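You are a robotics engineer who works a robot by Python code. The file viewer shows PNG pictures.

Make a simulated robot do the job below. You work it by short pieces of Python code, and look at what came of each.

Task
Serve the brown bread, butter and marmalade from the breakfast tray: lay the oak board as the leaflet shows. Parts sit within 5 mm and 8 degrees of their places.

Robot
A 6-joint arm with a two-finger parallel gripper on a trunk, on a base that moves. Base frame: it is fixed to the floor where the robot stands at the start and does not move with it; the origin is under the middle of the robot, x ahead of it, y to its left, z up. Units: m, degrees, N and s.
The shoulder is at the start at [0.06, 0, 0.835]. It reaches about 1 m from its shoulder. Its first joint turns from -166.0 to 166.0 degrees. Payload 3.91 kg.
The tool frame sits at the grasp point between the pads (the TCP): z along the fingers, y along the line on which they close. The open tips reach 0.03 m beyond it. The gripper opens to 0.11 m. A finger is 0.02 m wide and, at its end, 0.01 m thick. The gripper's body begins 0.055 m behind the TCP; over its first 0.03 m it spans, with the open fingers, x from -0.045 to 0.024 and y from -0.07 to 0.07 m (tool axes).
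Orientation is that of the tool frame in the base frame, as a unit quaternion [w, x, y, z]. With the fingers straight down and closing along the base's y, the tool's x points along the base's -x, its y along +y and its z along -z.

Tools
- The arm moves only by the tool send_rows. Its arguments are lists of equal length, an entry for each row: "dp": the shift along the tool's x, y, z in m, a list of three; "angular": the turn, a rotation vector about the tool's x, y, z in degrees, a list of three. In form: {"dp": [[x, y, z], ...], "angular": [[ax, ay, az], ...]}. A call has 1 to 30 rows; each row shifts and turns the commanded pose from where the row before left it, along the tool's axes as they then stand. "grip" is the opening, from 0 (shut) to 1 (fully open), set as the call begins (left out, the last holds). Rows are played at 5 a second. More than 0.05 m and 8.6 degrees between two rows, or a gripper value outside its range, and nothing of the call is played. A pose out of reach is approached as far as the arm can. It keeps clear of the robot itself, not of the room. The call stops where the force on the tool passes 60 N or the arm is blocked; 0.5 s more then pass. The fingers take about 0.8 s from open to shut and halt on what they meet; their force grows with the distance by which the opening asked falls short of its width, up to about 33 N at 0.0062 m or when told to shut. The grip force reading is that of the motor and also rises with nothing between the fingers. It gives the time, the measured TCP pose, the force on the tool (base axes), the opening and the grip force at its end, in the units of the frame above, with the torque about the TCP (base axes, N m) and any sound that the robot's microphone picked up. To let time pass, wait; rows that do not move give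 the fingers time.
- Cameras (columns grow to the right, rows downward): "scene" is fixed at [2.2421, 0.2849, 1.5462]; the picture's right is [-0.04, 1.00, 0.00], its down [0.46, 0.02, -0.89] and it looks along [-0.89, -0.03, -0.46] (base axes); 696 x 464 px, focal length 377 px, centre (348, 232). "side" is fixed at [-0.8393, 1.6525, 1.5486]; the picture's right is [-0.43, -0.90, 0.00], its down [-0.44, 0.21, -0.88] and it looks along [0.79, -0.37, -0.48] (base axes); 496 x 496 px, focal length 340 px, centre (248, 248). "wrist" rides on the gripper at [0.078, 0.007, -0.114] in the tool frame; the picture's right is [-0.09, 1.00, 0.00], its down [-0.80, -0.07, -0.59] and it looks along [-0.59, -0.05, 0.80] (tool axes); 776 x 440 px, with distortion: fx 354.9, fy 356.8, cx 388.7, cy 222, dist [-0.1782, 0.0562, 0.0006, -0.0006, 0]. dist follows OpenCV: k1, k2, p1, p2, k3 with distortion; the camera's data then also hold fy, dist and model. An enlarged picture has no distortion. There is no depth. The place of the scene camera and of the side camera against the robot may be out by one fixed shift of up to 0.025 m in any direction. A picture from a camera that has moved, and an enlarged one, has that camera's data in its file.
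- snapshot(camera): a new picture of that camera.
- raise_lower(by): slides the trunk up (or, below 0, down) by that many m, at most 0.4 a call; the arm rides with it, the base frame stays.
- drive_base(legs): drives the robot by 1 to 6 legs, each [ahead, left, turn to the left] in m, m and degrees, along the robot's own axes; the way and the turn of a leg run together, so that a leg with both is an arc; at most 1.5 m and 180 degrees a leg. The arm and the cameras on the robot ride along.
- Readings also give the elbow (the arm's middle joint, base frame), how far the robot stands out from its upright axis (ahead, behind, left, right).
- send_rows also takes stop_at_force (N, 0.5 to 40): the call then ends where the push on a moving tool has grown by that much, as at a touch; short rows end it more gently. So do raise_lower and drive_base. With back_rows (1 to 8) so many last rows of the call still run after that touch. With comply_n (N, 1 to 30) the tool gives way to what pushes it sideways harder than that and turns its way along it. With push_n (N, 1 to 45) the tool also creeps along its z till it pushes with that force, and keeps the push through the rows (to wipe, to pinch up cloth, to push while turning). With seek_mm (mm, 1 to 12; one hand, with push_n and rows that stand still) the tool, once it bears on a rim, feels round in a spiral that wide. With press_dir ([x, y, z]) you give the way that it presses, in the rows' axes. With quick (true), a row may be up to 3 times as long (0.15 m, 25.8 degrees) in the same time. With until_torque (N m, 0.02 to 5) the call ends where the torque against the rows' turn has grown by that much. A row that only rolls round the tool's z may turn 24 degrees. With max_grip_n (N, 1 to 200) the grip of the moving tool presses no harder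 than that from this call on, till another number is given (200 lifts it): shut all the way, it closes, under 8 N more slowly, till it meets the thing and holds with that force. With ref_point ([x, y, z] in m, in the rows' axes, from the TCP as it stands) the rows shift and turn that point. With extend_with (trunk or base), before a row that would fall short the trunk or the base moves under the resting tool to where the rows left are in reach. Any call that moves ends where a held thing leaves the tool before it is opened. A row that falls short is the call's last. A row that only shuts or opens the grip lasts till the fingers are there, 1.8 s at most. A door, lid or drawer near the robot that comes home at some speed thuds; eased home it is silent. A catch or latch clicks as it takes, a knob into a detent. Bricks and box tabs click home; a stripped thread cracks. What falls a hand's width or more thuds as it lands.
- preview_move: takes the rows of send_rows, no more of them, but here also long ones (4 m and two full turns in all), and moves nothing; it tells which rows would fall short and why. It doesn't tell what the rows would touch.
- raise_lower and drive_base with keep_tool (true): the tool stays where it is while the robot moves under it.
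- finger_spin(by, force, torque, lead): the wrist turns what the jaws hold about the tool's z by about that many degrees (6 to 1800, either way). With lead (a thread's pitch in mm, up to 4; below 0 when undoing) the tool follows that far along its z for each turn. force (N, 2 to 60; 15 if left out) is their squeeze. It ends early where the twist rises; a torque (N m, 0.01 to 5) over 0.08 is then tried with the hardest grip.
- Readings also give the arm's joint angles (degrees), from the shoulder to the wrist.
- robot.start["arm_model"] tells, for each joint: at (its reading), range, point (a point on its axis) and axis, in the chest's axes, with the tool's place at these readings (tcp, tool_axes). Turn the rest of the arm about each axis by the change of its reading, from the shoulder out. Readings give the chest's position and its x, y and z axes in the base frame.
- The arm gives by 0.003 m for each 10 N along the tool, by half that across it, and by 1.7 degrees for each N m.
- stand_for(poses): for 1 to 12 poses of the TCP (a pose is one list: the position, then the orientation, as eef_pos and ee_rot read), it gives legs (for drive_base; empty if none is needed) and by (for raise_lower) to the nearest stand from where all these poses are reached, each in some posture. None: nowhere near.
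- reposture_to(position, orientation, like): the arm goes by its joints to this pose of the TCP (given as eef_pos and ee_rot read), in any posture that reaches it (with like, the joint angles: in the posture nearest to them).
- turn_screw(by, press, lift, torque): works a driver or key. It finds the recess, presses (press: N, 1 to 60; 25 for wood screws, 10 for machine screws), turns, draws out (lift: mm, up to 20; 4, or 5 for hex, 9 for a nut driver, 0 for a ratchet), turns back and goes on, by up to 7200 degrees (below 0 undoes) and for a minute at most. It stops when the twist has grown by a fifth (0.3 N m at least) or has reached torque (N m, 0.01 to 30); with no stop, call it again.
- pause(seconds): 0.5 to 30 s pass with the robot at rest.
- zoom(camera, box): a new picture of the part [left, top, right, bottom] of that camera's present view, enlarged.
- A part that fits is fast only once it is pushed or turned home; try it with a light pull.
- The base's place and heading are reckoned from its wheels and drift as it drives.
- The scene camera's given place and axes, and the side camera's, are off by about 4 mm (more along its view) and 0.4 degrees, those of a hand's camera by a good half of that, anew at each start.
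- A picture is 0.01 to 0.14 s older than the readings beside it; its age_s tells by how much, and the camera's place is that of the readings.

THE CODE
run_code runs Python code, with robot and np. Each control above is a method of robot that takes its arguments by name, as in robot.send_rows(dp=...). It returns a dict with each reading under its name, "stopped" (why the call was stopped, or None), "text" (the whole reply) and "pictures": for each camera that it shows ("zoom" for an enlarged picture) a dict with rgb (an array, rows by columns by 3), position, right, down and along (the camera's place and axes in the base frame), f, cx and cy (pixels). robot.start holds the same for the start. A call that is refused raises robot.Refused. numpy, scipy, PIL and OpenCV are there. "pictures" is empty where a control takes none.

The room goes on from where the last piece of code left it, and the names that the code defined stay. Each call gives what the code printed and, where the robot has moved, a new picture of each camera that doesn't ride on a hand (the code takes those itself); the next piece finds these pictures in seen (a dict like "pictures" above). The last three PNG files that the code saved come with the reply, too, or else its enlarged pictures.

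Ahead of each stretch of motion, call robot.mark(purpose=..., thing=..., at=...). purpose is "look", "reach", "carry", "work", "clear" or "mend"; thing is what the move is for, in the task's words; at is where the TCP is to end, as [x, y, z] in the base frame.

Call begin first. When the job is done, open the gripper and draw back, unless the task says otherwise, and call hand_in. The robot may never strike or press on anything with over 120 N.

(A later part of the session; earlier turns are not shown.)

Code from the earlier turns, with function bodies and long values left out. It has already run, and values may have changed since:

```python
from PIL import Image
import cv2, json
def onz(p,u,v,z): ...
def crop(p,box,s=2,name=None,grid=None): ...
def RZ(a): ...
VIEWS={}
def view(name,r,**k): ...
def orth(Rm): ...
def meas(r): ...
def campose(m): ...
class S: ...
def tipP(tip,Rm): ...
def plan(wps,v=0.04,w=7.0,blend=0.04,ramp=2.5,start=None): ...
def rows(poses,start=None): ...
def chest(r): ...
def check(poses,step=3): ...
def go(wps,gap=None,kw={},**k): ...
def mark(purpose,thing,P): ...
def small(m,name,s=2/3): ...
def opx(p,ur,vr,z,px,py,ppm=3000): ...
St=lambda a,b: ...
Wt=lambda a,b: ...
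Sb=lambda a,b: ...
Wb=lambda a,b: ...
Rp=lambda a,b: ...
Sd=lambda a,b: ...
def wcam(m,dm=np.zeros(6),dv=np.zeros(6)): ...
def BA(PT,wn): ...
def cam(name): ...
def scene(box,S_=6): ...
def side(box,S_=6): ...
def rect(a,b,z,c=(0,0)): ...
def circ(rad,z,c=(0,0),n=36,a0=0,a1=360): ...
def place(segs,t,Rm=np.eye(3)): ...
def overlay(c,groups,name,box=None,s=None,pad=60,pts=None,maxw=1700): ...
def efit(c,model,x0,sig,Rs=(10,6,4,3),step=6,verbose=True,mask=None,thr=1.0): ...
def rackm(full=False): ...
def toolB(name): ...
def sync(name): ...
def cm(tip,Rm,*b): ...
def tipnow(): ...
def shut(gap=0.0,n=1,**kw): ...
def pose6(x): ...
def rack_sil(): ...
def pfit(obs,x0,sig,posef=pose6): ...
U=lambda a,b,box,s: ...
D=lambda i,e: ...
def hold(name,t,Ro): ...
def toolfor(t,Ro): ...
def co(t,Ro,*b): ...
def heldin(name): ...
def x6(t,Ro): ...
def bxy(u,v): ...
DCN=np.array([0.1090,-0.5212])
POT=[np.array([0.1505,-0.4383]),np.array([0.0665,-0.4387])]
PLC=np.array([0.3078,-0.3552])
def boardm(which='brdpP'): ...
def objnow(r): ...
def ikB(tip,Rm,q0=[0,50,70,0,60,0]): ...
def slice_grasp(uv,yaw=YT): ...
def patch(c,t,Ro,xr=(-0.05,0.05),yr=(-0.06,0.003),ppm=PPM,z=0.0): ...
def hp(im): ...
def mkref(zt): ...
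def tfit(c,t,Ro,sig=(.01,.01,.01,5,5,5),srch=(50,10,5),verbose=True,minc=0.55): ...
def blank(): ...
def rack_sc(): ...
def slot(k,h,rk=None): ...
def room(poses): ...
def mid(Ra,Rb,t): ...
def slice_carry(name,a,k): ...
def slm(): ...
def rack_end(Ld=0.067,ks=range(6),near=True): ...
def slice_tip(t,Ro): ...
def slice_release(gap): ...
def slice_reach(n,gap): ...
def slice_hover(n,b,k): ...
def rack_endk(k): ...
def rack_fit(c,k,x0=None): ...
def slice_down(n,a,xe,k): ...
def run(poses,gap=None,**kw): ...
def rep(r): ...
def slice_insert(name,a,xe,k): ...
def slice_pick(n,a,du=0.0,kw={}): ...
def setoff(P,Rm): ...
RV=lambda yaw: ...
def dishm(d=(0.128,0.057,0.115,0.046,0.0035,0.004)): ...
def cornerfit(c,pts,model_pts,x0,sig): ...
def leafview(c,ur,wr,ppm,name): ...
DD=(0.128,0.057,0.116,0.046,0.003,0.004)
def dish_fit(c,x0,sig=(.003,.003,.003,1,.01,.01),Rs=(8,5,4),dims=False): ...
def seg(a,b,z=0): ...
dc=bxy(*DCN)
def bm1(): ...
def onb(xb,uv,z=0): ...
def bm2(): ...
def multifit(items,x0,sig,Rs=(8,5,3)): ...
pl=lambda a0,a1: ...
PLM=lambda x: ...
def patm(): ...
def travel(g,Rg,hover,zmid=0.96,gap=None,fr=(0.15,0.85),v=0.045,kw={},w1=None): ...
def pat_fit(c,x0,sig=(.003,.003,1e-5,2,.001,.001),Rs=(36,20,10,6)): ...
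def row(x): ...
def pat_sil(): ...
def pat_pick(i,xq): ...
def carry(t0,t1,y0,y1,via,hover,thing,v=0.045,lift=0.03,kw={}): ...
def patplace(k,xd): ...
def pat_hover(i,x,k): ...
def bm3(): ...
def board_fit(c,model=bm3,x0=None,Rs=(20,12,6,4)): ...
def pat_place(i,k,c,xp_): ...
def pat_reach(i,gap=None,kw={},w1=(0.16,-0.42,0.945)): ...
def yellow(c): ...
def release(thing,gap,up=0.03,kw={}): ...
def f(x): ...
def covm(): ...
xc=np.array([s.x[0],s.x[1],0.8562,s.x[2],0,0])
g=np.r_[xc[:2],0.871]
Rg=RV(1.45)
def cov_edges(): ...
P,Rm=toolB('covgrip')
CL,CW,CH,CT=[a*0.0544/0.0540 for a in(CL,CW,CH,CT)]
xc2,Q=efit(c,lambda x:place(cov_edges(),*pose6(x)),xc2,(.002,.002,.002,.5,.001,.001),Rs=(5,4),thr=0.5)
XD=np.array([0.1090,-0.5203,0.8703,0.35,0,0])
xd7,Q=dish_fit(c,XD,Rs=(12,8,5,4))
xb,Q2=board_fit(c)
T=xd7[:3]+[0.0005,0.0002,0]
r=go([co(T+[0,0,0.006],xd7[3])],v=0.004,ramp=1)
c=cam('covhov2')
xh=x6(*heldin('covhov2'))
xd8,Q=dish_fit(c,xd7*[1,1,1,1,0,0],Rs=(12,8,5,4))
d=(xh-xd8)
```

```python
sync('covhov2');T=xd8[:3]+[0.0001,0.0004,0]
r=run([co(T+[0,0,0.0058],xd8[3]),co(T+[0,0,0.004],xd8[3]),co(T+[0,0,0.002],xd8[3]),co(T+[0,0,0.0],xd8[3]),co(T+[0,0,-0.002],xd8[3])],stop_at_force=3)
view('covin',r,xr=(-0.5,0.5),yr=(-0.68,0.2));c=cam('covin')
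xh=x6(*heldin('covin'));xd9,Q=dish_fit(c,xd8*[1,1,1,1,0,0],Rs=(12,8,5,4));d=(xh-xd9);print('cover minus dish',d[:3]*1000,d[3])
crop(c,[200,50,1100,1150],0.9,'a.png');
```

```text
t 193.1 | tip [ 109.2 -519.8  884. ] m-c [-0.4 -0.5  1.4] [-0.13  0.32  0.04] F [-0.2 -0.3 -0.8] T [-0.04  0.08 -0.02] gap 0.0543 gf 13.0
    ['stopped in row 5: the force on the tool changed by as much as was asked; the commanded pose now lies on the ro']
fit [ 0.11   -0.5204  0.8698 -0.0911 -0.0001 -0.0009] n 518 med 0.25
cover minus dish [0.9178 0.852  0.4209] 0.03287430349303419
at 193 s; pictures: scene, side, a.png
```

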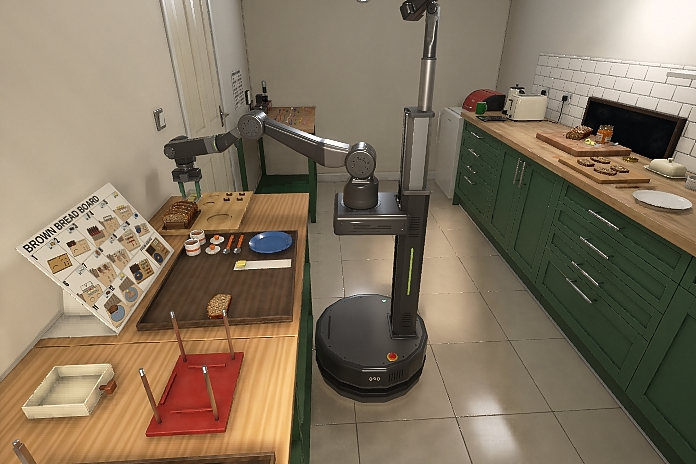

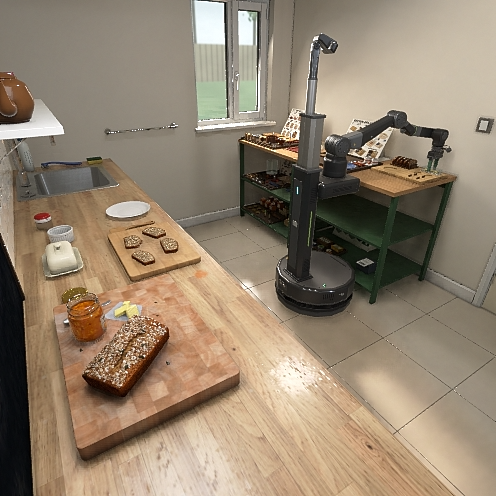

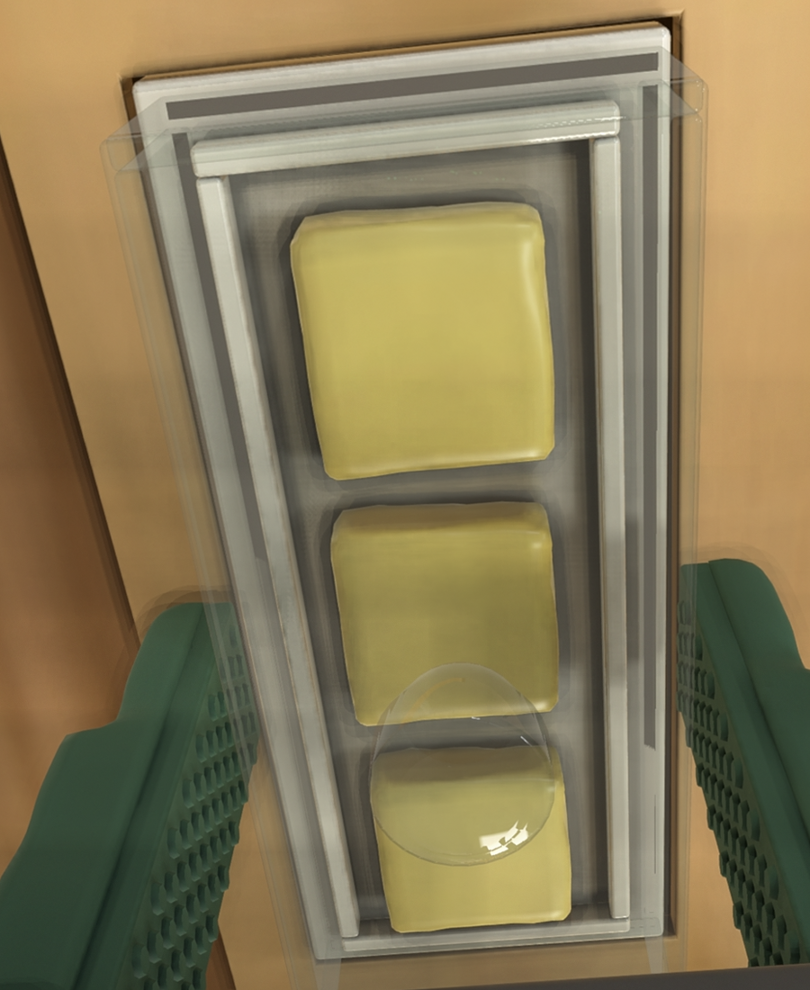

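```python
r=release('butter dish cover',0.061,up=0.045);setoff(*meas(r))
POTS={'A':np.array([0.4820,-0.3880]),'B':np.array([0.5520,-0.3865])}
def pot_reach(n,w1):
    g=np.r_[POTS[n],0.878];Rg=RV(0.5);mark('reach','marmalade pot',tipP(g,Rg))
    r=travel(g,Rg,0.038,zmid=0.955,w1=w1,fr=(0.15,0.82))
    view('pot'+n+'pre',r,xr=(-0.7,0.9),yr=(-0.68,0.2));return cam('pot'+n+'pre')
c=pot_reach('A',(0.14,-0.43,0.955));small(VIEWS['potApre'],'a.png',0.7)
sc=scene([150,180,260,250]);Image.fromarray(cv2.resize(sc['rgb'],None,fx=1.5,fy=1.5,interpolation=cv2.INTER_CUBIC)).save('b.png')
```

```text
t 195.1 | tip [ 109.3 -519.9  928.7] m-c [ 0.1 -0.2 -0.3] [ 0.09  0.19 -0.07] F [-0.4 -0.6 -0.5] T [ 0.05 -0.01 -0.01] gap 0.0611 gf 0.0
rows 13 min [-26.  57.  21.   0.  62. -99.] max [  6.  75.  59.   0.  84. -67.] end [-26.  59.  59.   0.  62. -67.] err 0.0
t 198.6 | tip [ 481.3 -386.9  913.2] m-c [-0.7  1.1 -2.8] [ 0.09  0.19 -0.09] F [ 0.6 -1.1 -0.1] T [-0.01  0.02 -0.02] gap 0.0611 gf 0.0
at 199 s; pictures: scene, side, a.png, b.png
```

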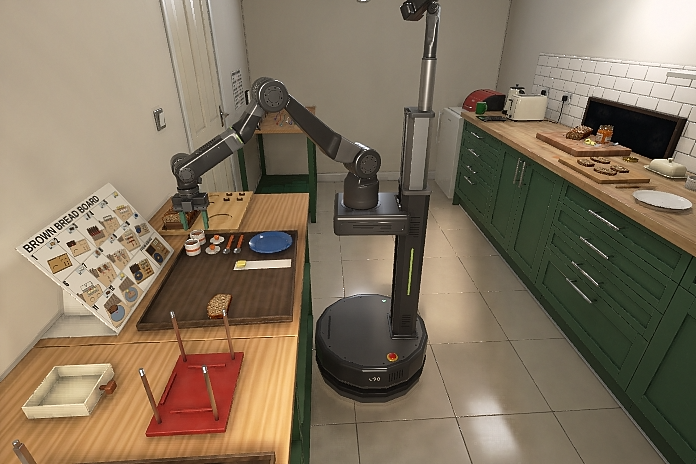

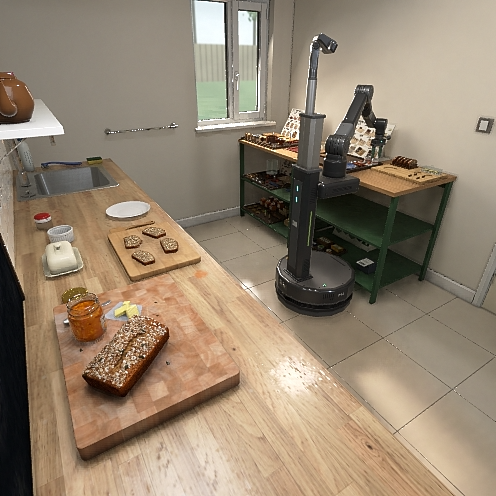

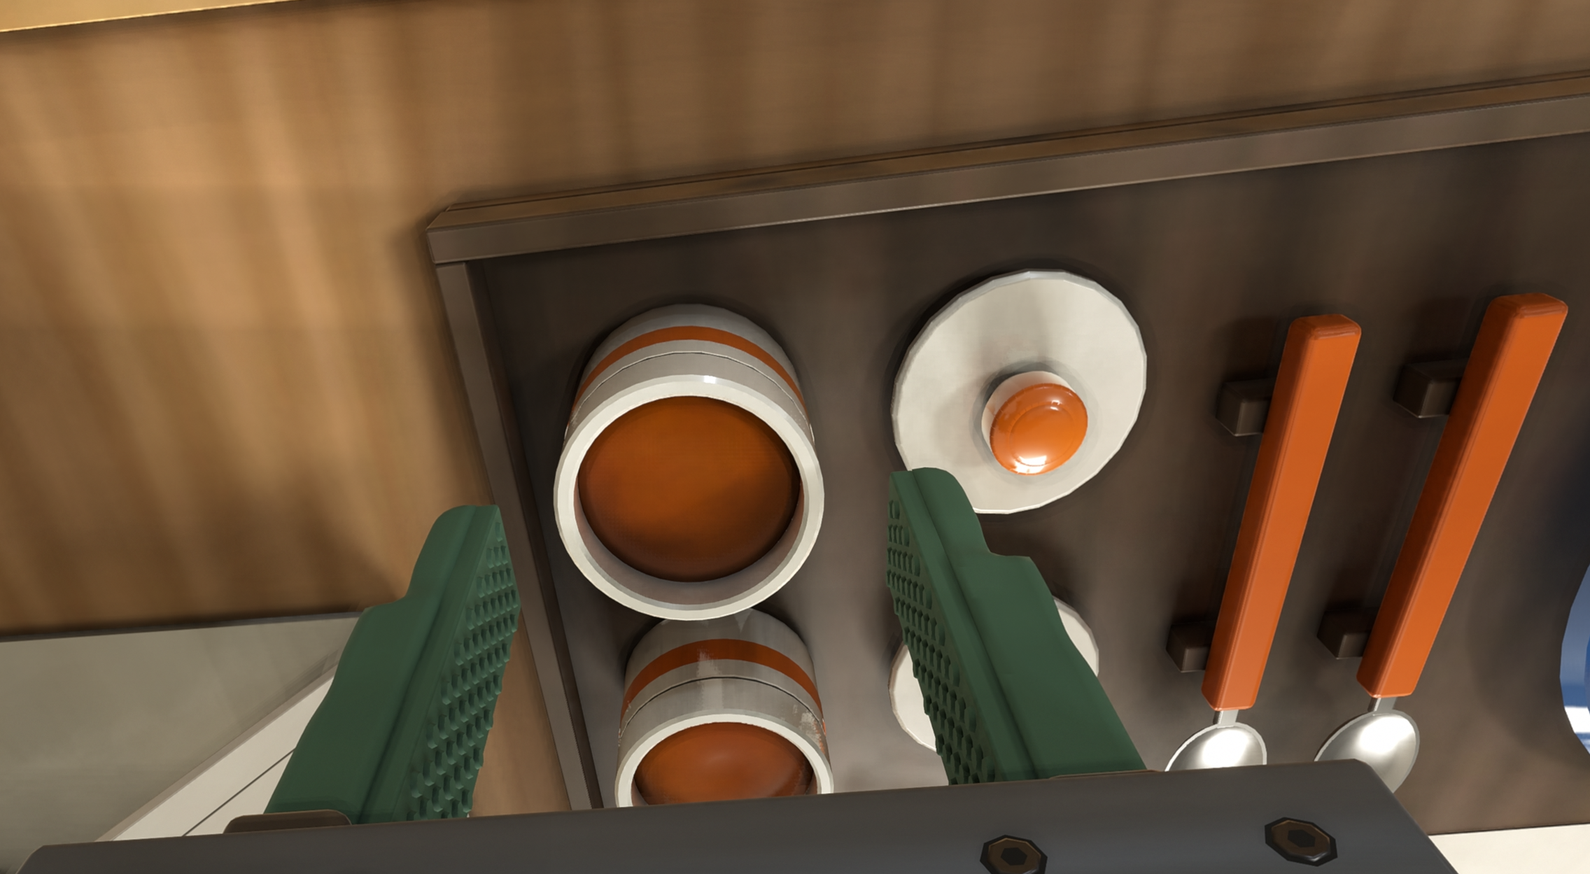

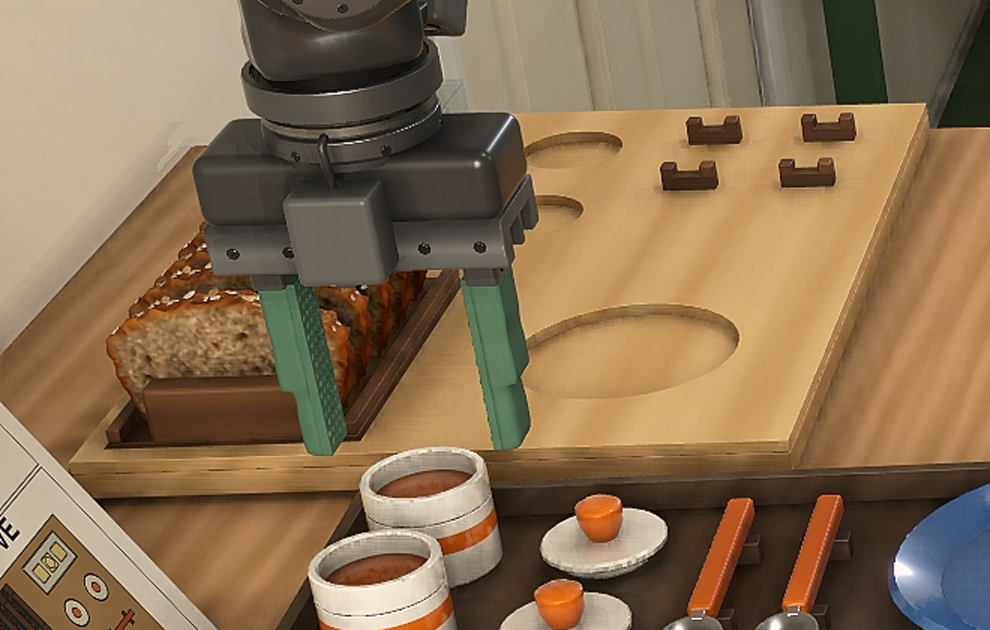

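```python
def potedges(R_,ri,H): return circ(R_,-0.0003,a0=-100,a1=100,n=24)+circ(ri,0,a0=100,a1=260,n=20)+circ(R_,-H,a0=140,a1=220,n=12)
def two(x): return place(potedges(*x[3:6]),x[:3])+place(circ(x[4],0,a0=120,a1=240,n=16)+circ(x[3],-x[5],a0=195,a1=235,n=6),x[:3]+[0.06998,0.0018,0])
xx,Q=efit(c,two,[0.482,-0.3885,0.898,0.024,0.0203,0.042],(.003,.003,.003,.001,.001,.003),Rs=(14,8,5,4),step=4)
PR,PRI,PH=xx[3:6]
def potm(): return circ(PR,0)+circ(PRI,0)+circ(PR,-PH)
overlay(c,[two(xx)],'a.png',pts=Q);
```

```text
fit [ 0.4799 -0.3881  0.902   0.0231  0.0207  0.0371] n 320 med 1.23
overlay a.png [730, 356, 1235, 1142] 1.272
at 199 s; pictures: a.png
```

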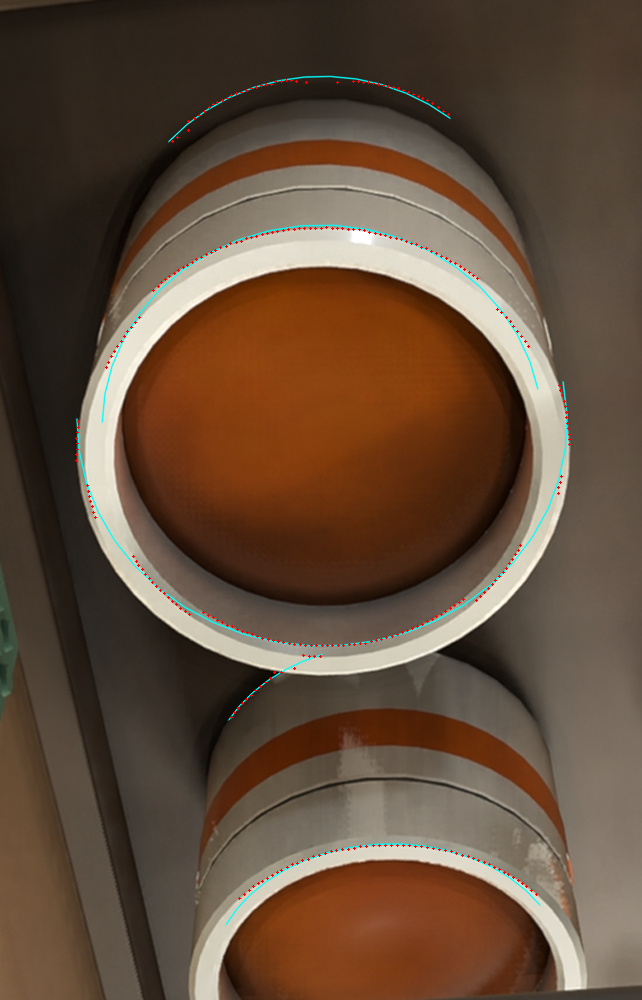

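```python
bx=(730,356);P4=np.array([onz(c,*U(a_,b_,bx,1.272),0.8985) for a_,b_ in((78,452),(569,440),(335,675),(315,227))]);print(P4,P4.mean(0),np.linalg.norm(P4[0]-P4[1]),np.linalg.norm(P4[2]-P4[3]))
x0=np.array([(P4[2,0]+P4[3,0])/2,(P4[0,1]+P4[1,1])/2,0.8985,0.0238,0.0200,0.042])
xx,Q=efit(c,two,x0,(.003,.003,.003,.001,.001,.003),Rs=(8,5,4),step=4)
PR,PRI,PH=xx[3:6]
overlay(c,[two(xx)],'a.png',pts=Q);
```

```text
[[ 0.4809 -0.4119  0.8985]
 [ 0.4835 -0.3644  0.8985]
 [ 0.5088 -0.3892  0.8985]
 [ 0.4606 -0.3871  0.8985]] [ 0.4835 -0.3881  0.8985] 0.04762007961744056 0.04816219906368984
fit [ 0.4849 -0.3883  0.8986  0.0241  0.0205  0.0393] n 386 med 0.25
overlay a.png [729, 374, 1238, 1153] 1.284
at 199 s; pictures: a.png
```

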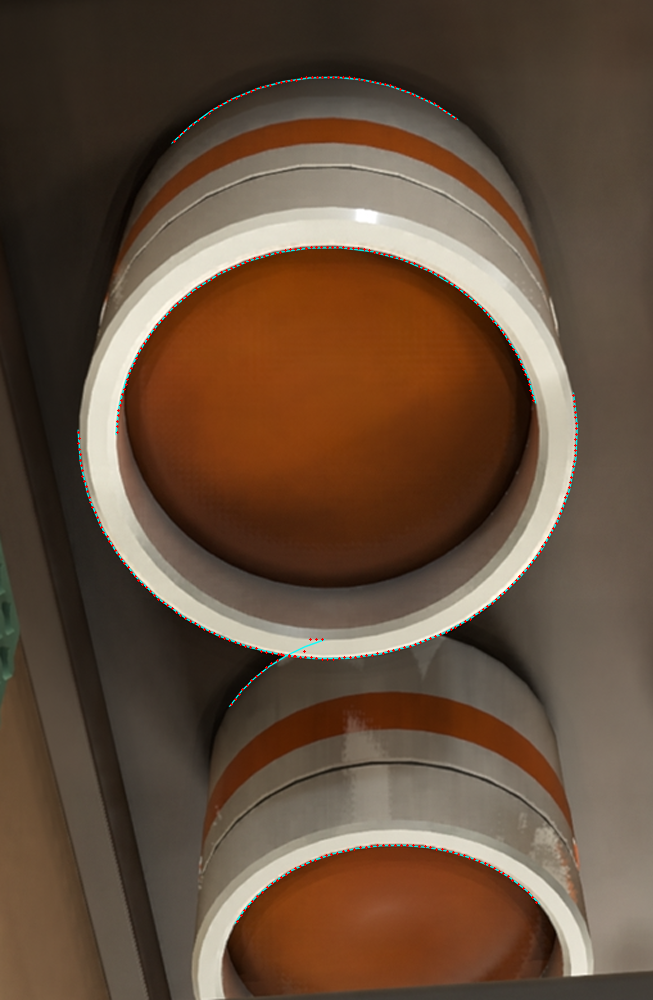

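```python
def pot_fit(c,x0,Rs=(10,6,4),sig=(.002,.002,.002,1e-3,.3,.3),bottom=True):
    m=lambda:(potedges(PR,PRI,PH) if bottom else potedges(PR,PRI,PH)[:44])
    return efit(c,lambda x:place(m(),*pose6(x)),x0,sig,Rs=Rs,step=4)
def pot_pick(n,x):
    n='pot'+n;sync(n+'pre');g=x[:3]+[0,0,-0.0205];Rg=RV(0.5);print('step',(g-tipnow()[0])*1000)
    r=go([cm(g+[0,0,0.025],Rg,0.005),cm(g,Rg)],v=0.015,ramp=1.5)
    assert not r['stopped'] and np.linalg.norm(r['ft_force'])<4
    r=shut(0.0,max_grip_n=7.5)
    view(n+'grip',r,xr=(-0.5,0.5),yr=(-0.68,0.2));c=cam(n+'grip')
    y,Q=pot_fit(c,np.r_[x[:3],0,0,0],Rs=(20,12,6,4),sig=(.002,.002,.002,1e-3,1e-3,1e-3));P,Rm=toolB(n+'grip');print('tip rel pot',(P+0.03*Rm[:,2]-y[:3])*1000)
    overlay(c,[place(potm(),*pose6(y))],'b.png',pts=Q,s=1)
    assert 0.046<r['finger_gap']<0.050 and np.linalg.norm(y[:3]-x[:3])<0.0035
    sync(n+'grip');hold(n+'grip',*pose6(y));return y
XB1=np.array([0.2095,-0.4135,0.8680,0.45,0,0])
def pot_hover(n,y,k):
    T=onb(XB1,POT[k],0.0415-0.006)
    r=carry(y[:3],T,0,0,[(y[0]-0.05,-0.385,0.965),(0.24,-0.385,0.965)],0.011,'marmalade pot',kw=dict(gap=0.0,max_grip_n=14))
    n='pot'+n+'hov';view(n,r,xr=(-0.9,0.9),yr=(-0.68,0.2));c=cam(n);xh=x6(*heldin(n))
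    y2,Q=pot_fit(c,xh,sig=(.002,.002,.002,1e-3,1e-3,1e-3),bottom=False);print('in hand shift',(y2-xh)[:3]*1000)
    return c,y2
y=pot_pick('A',xx)
c,y2=pot_hover('A',y,0)
overlay(c,[place(potm(),*pose6(y2)),place(boardm(),*pose6(XB1))],'a.png',box=[0,0,2556,1249]);
```

```text
step [  1.959   -1.595  -36.7018]
t 199.7 | tip [ 483.  -388.3  877.6] m-c [-1.7 -0.  -0.5] [0.26 0.43 0.27] F [-0.6  0.4  0.6] T [ 0.04 -0.04  0.01] gap 0.0611 gf 0.0
t 201.3 | tip [ 483.5 -388.   877.7] m-c [-1.3  0.4 -0.4] [-0.09  0.34  0.38] F [-0.6  0.1  0.2] T [ 0.02  0.01 -0.02] gap 0.048 gf 5.2
    ['mean force: [0.03, 0.04, 0.16]']
fit [ 0.4831 -0.3894  0.8975  0.     -0.      0.0002] n 209 med 0.75
tip rel pot [  0.6511   0.0529 -19.5192]
overlay b.png [416, 442, 1006, 1102] 1
rows 12 min [-26.  53.  51.   0.  59. -97.] max [  3.  64.  65.   0.  65. -67.] end [  3.  64.  51.   0.  65. -97.] err 0.0
t 204.9 | tip [ 154.  -436.1  896.7] m-c [1.8 0.3 1.7] [-0.09  0.34  0.38] F [-0.3 -0.1 -1.1] T [ 0.03 -0.02 -0.05] gap 0.0479 gf 12.6
fit [ 0.1529 -0.4373  0.9143 -0.0777  0.0227 -0.169 ] n 143 med 0.25
in hand shift [ 0.3502  0.0164 -0.5188]
overlay a.png [0, 0, 2556, 1249] 0.665
at 205 s; pictures: scene, side, b.png, a.png
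```

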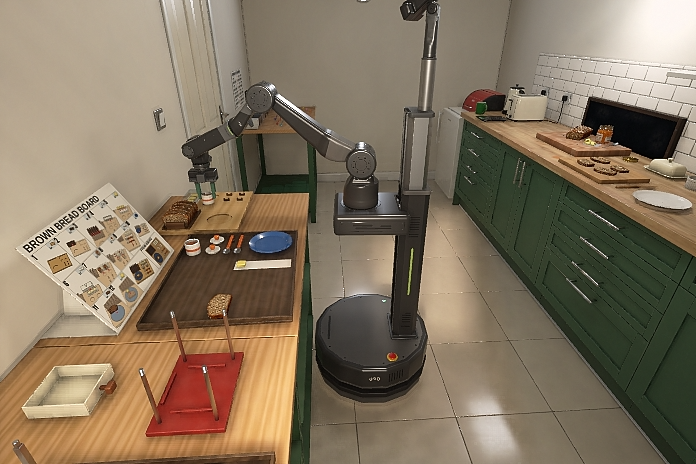

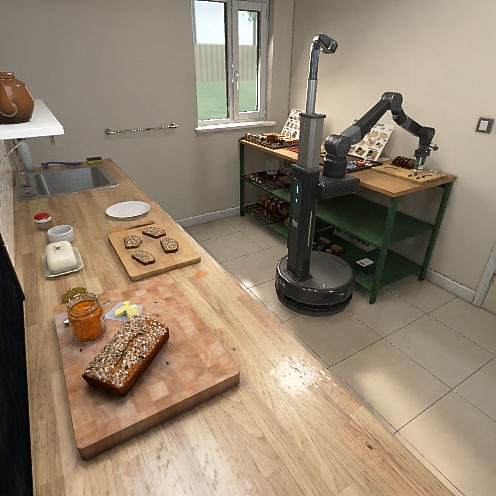

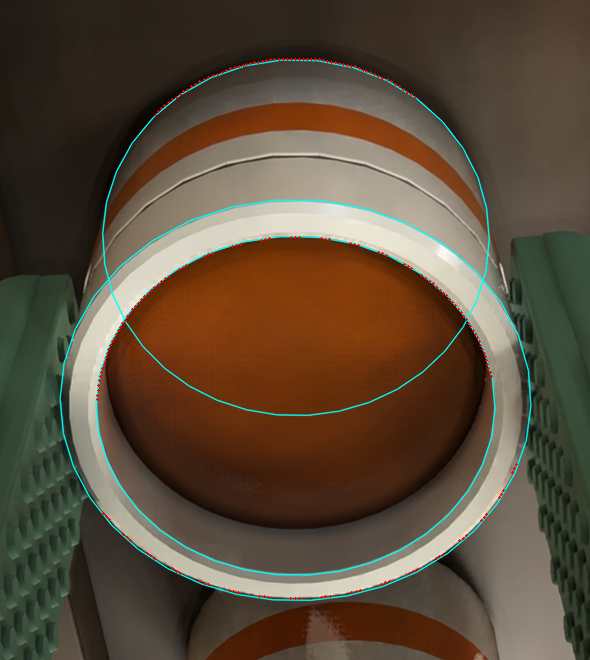

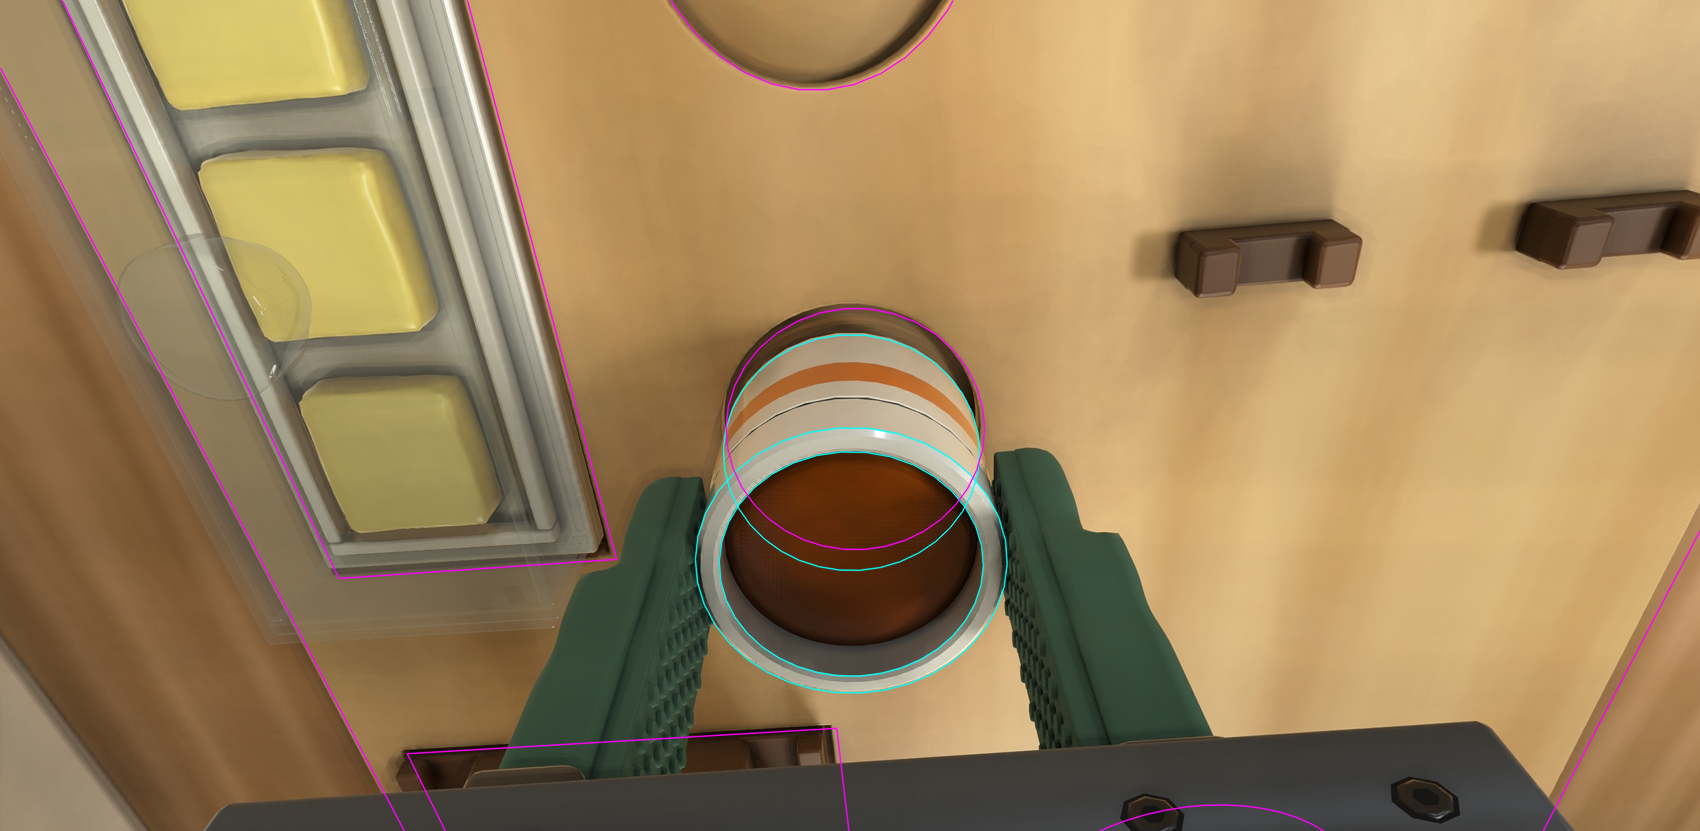

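```python
def bmA(): return circ(0.025,0,bxy(*POT[0]),a0=125,a1=235,n=16)+circ(0.025,0,bxy(*POT[1]),a0=-60,a1=60,n=16)+[seg(dc+[-0.02,0.03025],dc+[0.06,0.03025])]
xb,Q=board_fit(c,bmA,XB1,Rs=(10,6,4))
def pot_place(n,k,xb,y2):
    n='pot'+n;sync(n+'hov');hold(n+'hov',*pose6(y2));T=onb(xb,POT[k],0.0415-0.006);print('to place',(T-y2[:3])*1000)
    h=y2[2]-T[2]
    r=run([co(T+[0,0,z],0.0) for z in (min(h,0.0095),0.0085,0.006,0.003,0.0,-0.0025)],stop_at_force=3)
    print('rest',(objnow(r)[:3]-T)*1000);return r,T
overlay(c,[place(bmA(),*pose6(xb))],'a.png',pts=Q,s=0.8)
r,T=pot_place('A',0,xb,y2)
view('potAin',r,xr=(-0.5,0.5),yr=(-0.68,0.2));crop(cam('potAin'),[300,350,1100,1150],1,'b.png');
```

```text
fit [ 0.2091 -0.4146  0.8666  0.4615 -0.     -0.    ] n 238 med 0.31
overlay a.png [675, 0, 1497, 861] 0.8
to place [ -1.747   -0.2126 -12.197 ]
t 206.5 | tip [ 150.3 -435.5  888.5] m-c [-1.2  1.9  7.9] [0.04 0.05 0.31] F [ 1.   0.3 -1.5] T [ 0.03 -0.03 -0.02] gap 0.0479 gf 12.5
    ['stopped in row 5: the force on the tool changed by as much as was asked; the commanded pose now lies on the ro']
rest [-1.1854  1.8882  5.3647]
at 206 s; pictures: scene, side, a.png, b.png
```

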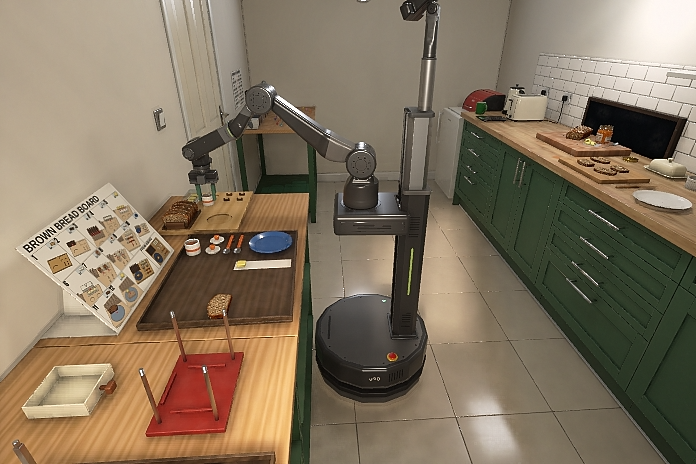

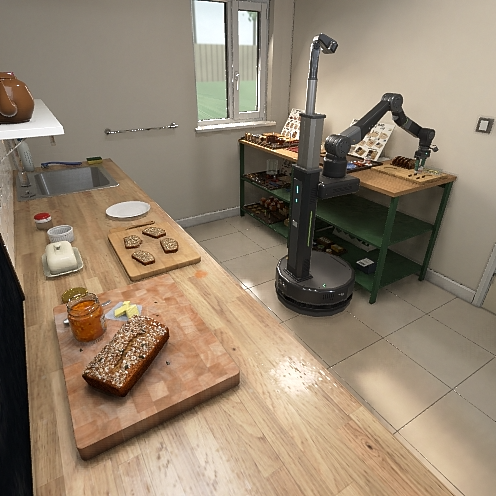

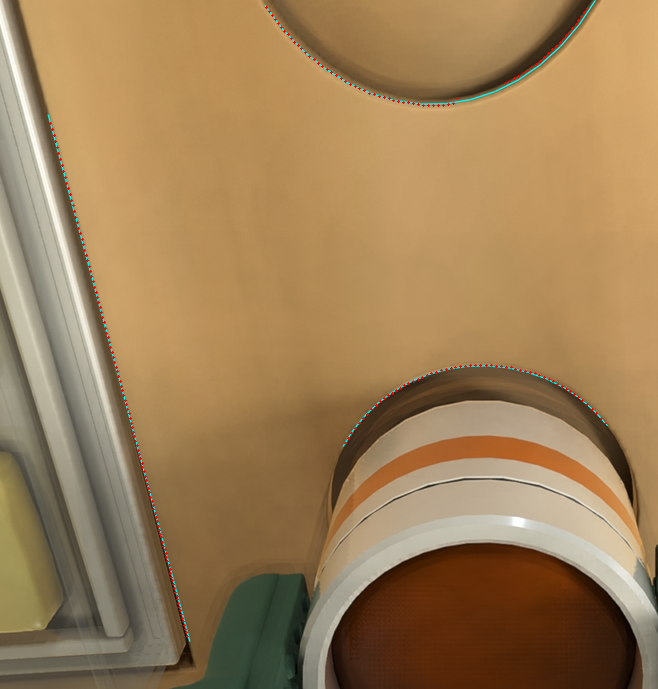

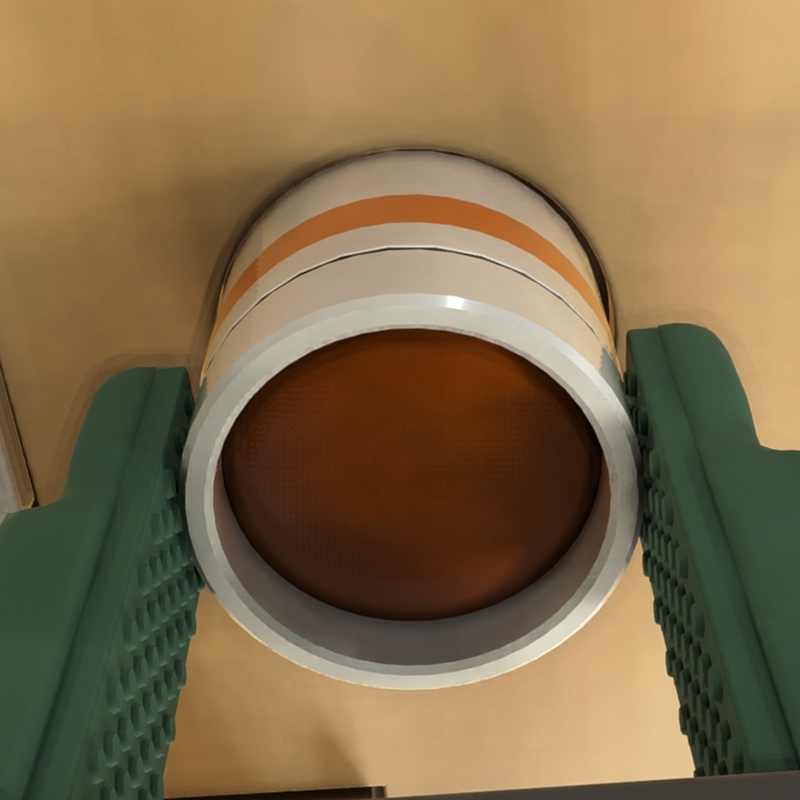

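```python
c=cam('potAin');xh=x6(*heldin('potAin'))
y3,Q=pot_fit(c,xh,sig=(.002,.002,.002,1e-3,1e-3,1e-3),bottom=False)
def bmA2(): return circ(0.025,0,bxy(*POT[0]),a0=105,a1=135,n=6)+circ(0.025,0,bxy(*POT[1]),a0=-60,a1=60,n=16)+[seg(dc+[0.02,0.03025],dc+[0.06,0.03025])]
xb2,Q=board_fit(c,bmA2,xb,Rs=(16,10,5,3))
print('pot minus seat',(y3[:3]-onb(xb2,POT[0],0.0355))*1000)
overlay(c,[place(boardm(),*pose6(xb2)),place(circ(PR,-PH),*pose6(y3))],'a.png',pts=Q,box=[200,0,1200,900]);
```

```text
fit [ 0.1504 -0.4363  0.9071  0.0762  0.1239 -0.182 ] n 143 med 0.25
fit [ 0.2094 -0.4145  0.8646  0.1061 -0.     -0.    ] n 136 med 0.36
pot minus seat [-0.974   0.7735  7.0418]
overlay a.png [200, 0, 1200, 900] 1.111
at 206 s; pictures: a.png
```

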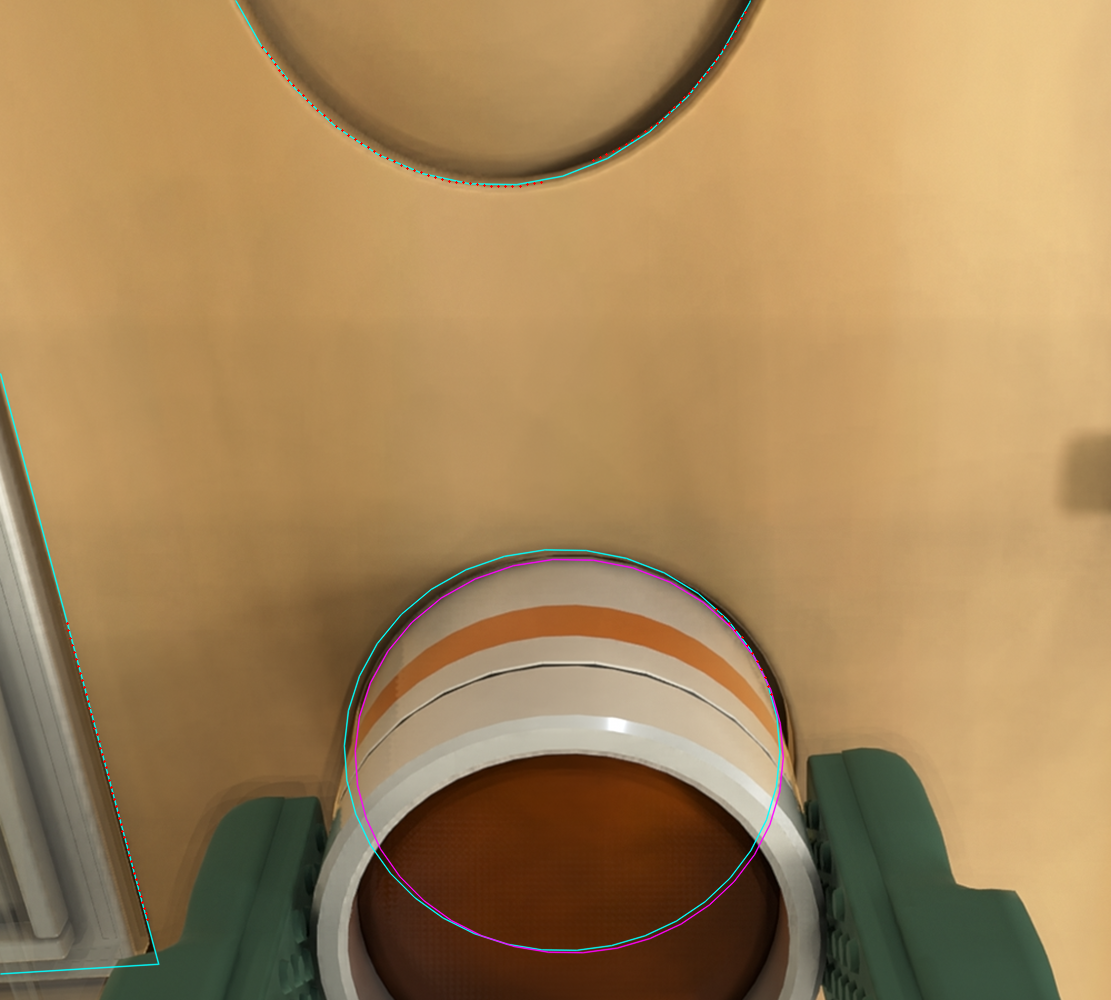

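```python
sync('potAin');tip,Rn=tipnow();z0=tip[2]
r=run([cm(tip+[0.0013,0.0001,z],Rn) for z in (0.0003,-0.001,-0.003,-0.006,-0.009)],stop_at_force=3)
print('sank',(z0-tipnow()[0][2])*1000)
view('potAin2',r,xr=(-0.5,0.5),yr=(-0.68,0.2));crop(cam('potAin2'),[300,350,1100,1150],1,'b.png')
sc=scene([185,165,235,215]);Image.fromarray(cv2.resize(sc['rgb'],None,fx=3,fy=3,interpolation=cv2.INTER_CUBIC)).save('a.png')
```

```text
t 208.1 | tip [ 151.9 -438.3  883.4] m-c [-0.  -2.1  4.3] [-0.07  0.17  0.31] F [ 0.2 -0.5 -1.3] T [-0.02 -0.02  0.03] gap 0.0479 gf 12.3
    ['stopped in row 5: the force on the tool changed by as much as was asked; the commanded pose now lies on the ro']
sank 4.739528261773929
at 208 s; pictures: scene, side, b.png, a.png
```

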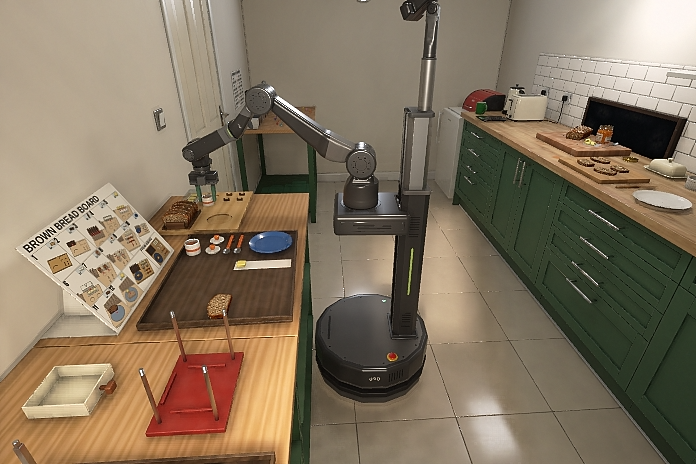

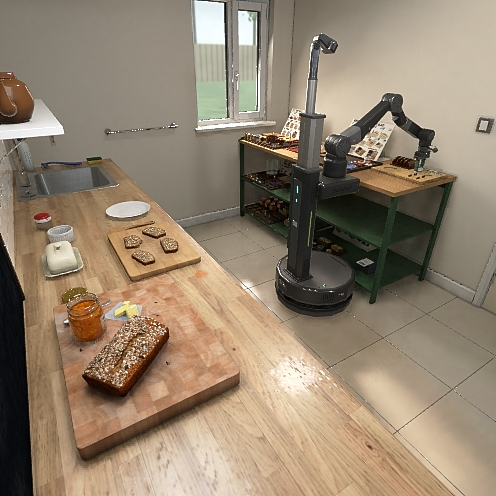

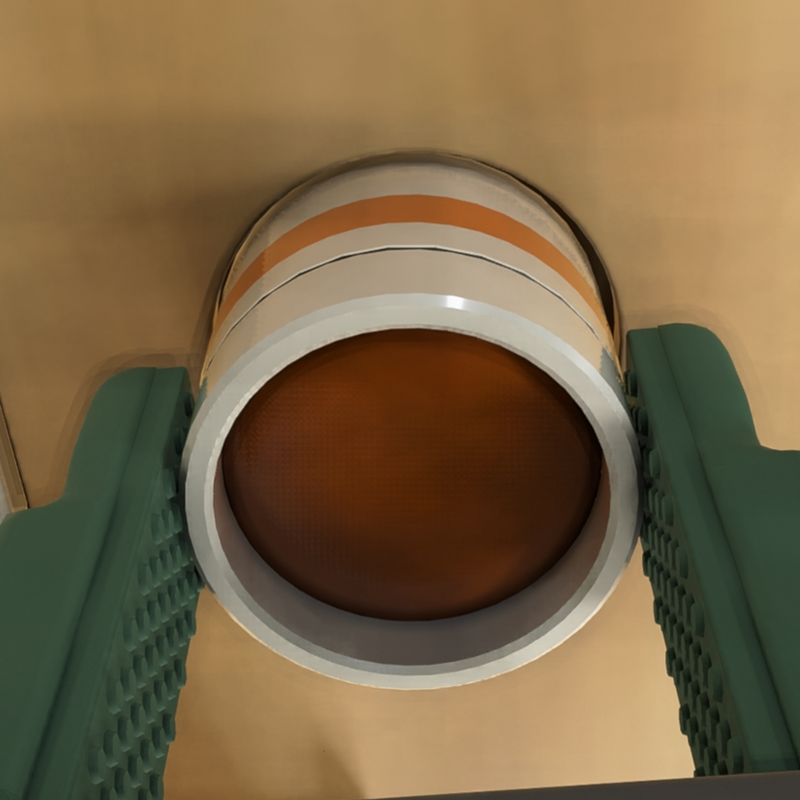

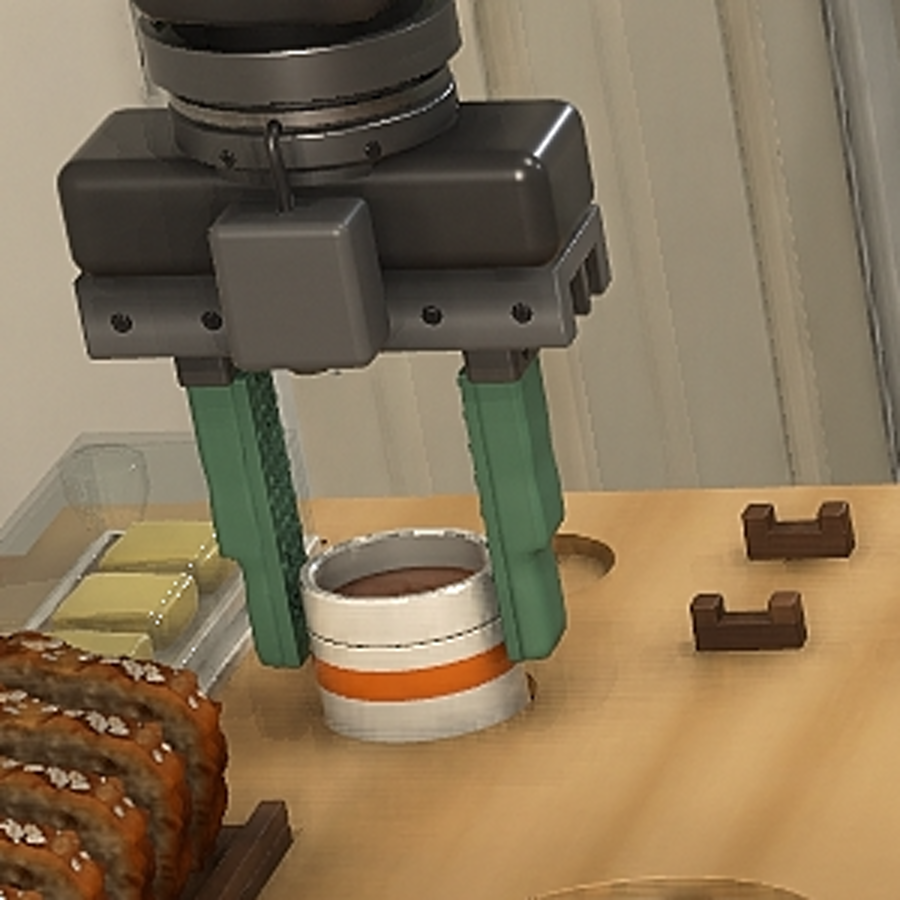

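```python
r=release('marmalade pot',0.058,up=0.032)
view('potAout',r,xr=(-0.9,0.9),yr=(-0.68,0.2));c=cam('potAout');setoff(*toolB('potAout'))
xb,Q=board_fit(c,lambda:circ(0.025,0,bxy(*POT[1]),a0=-80,a1=80,n=20)+[seg(dc+[-0.02,0.03025],dc+[0.06,0.03025])]+circ(0.0493,0,bxy(*PLC),20,a0=130,a1=200),XB1)
yy,Q=pot_fit(c,np.r_[onb(xb,POT[0],0.0355),0,0,0],Rs=(16,10,5,4),bottom=False,sig=(.002,.002,.002,1e-3,1,1));print('pot minus seat',(yy[:3]-onb(xb,POT[0],0.0355))*1000)
overlay(c,[place(potm(),*pose6(yy)),place(boardm(),*pose6(xb))],'c.png',box=[0,0,2556,1249],s=0.45)
POTS['B']=np.array([0.5545,-0.3865])
c=pot_reach('B',(0.20,-0.40,0.955))
xB,Q=pot_fit(c,[*POTS['B'],0.898,0,0,0],Rs=(12,8,5,4),sig=(.002,.002,.002,1e-3,1e-3,1e-3))
overlay(c,[place(potm(),*pose6(xB))],'a.png',pts=Q,s=1);
```

```text
t 209.7 | tip [ 151.9 -436.1  916.1] m-c [-0.1  2.2  0.7] [-0.07  0.17  0.31] F [ 0.1  0.5 -0.2] T [-0.01  0.01  0.02] gap 0.0577 gf 0.1
fit [ 0.2101 -0.4149  0.8668  0.3394  0.     -0.    ] n 169 med 0.25
fit [ 0.1534 -0.4375  0.9033  0.     -0.0764 -0.382 ] n 253 med 0.24
pot minus seat [1.2423 0.2142 1.0279]
overlay c.png [0, 0, 2556, 1249] 0.45
rows 12 min [-32.  54.  52.  -0.  64. -96.] max [  3.  62.  62.   0.  66. -61.] end [-32.  62.  53.   0.  66. -61.] err 0.0
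t 213.3 | tip [ 554.1 -383.8  913.7] m-c [-0.3  2.8 -2.3] [-0.2   0.3   0.18] F [ 0.2 -0.6  0. ] T [-0.02  0.01  0.01] gap 0.0577 gf 0.0
fit [ 0.5572 -0.3862  0.8896 -0.     -0.     -0.    ] n 199 med 1.55
overlay a.png [732, 377, 1224, 930] 1
at 213 s; pictures: scene, side, c.png, a.png
```

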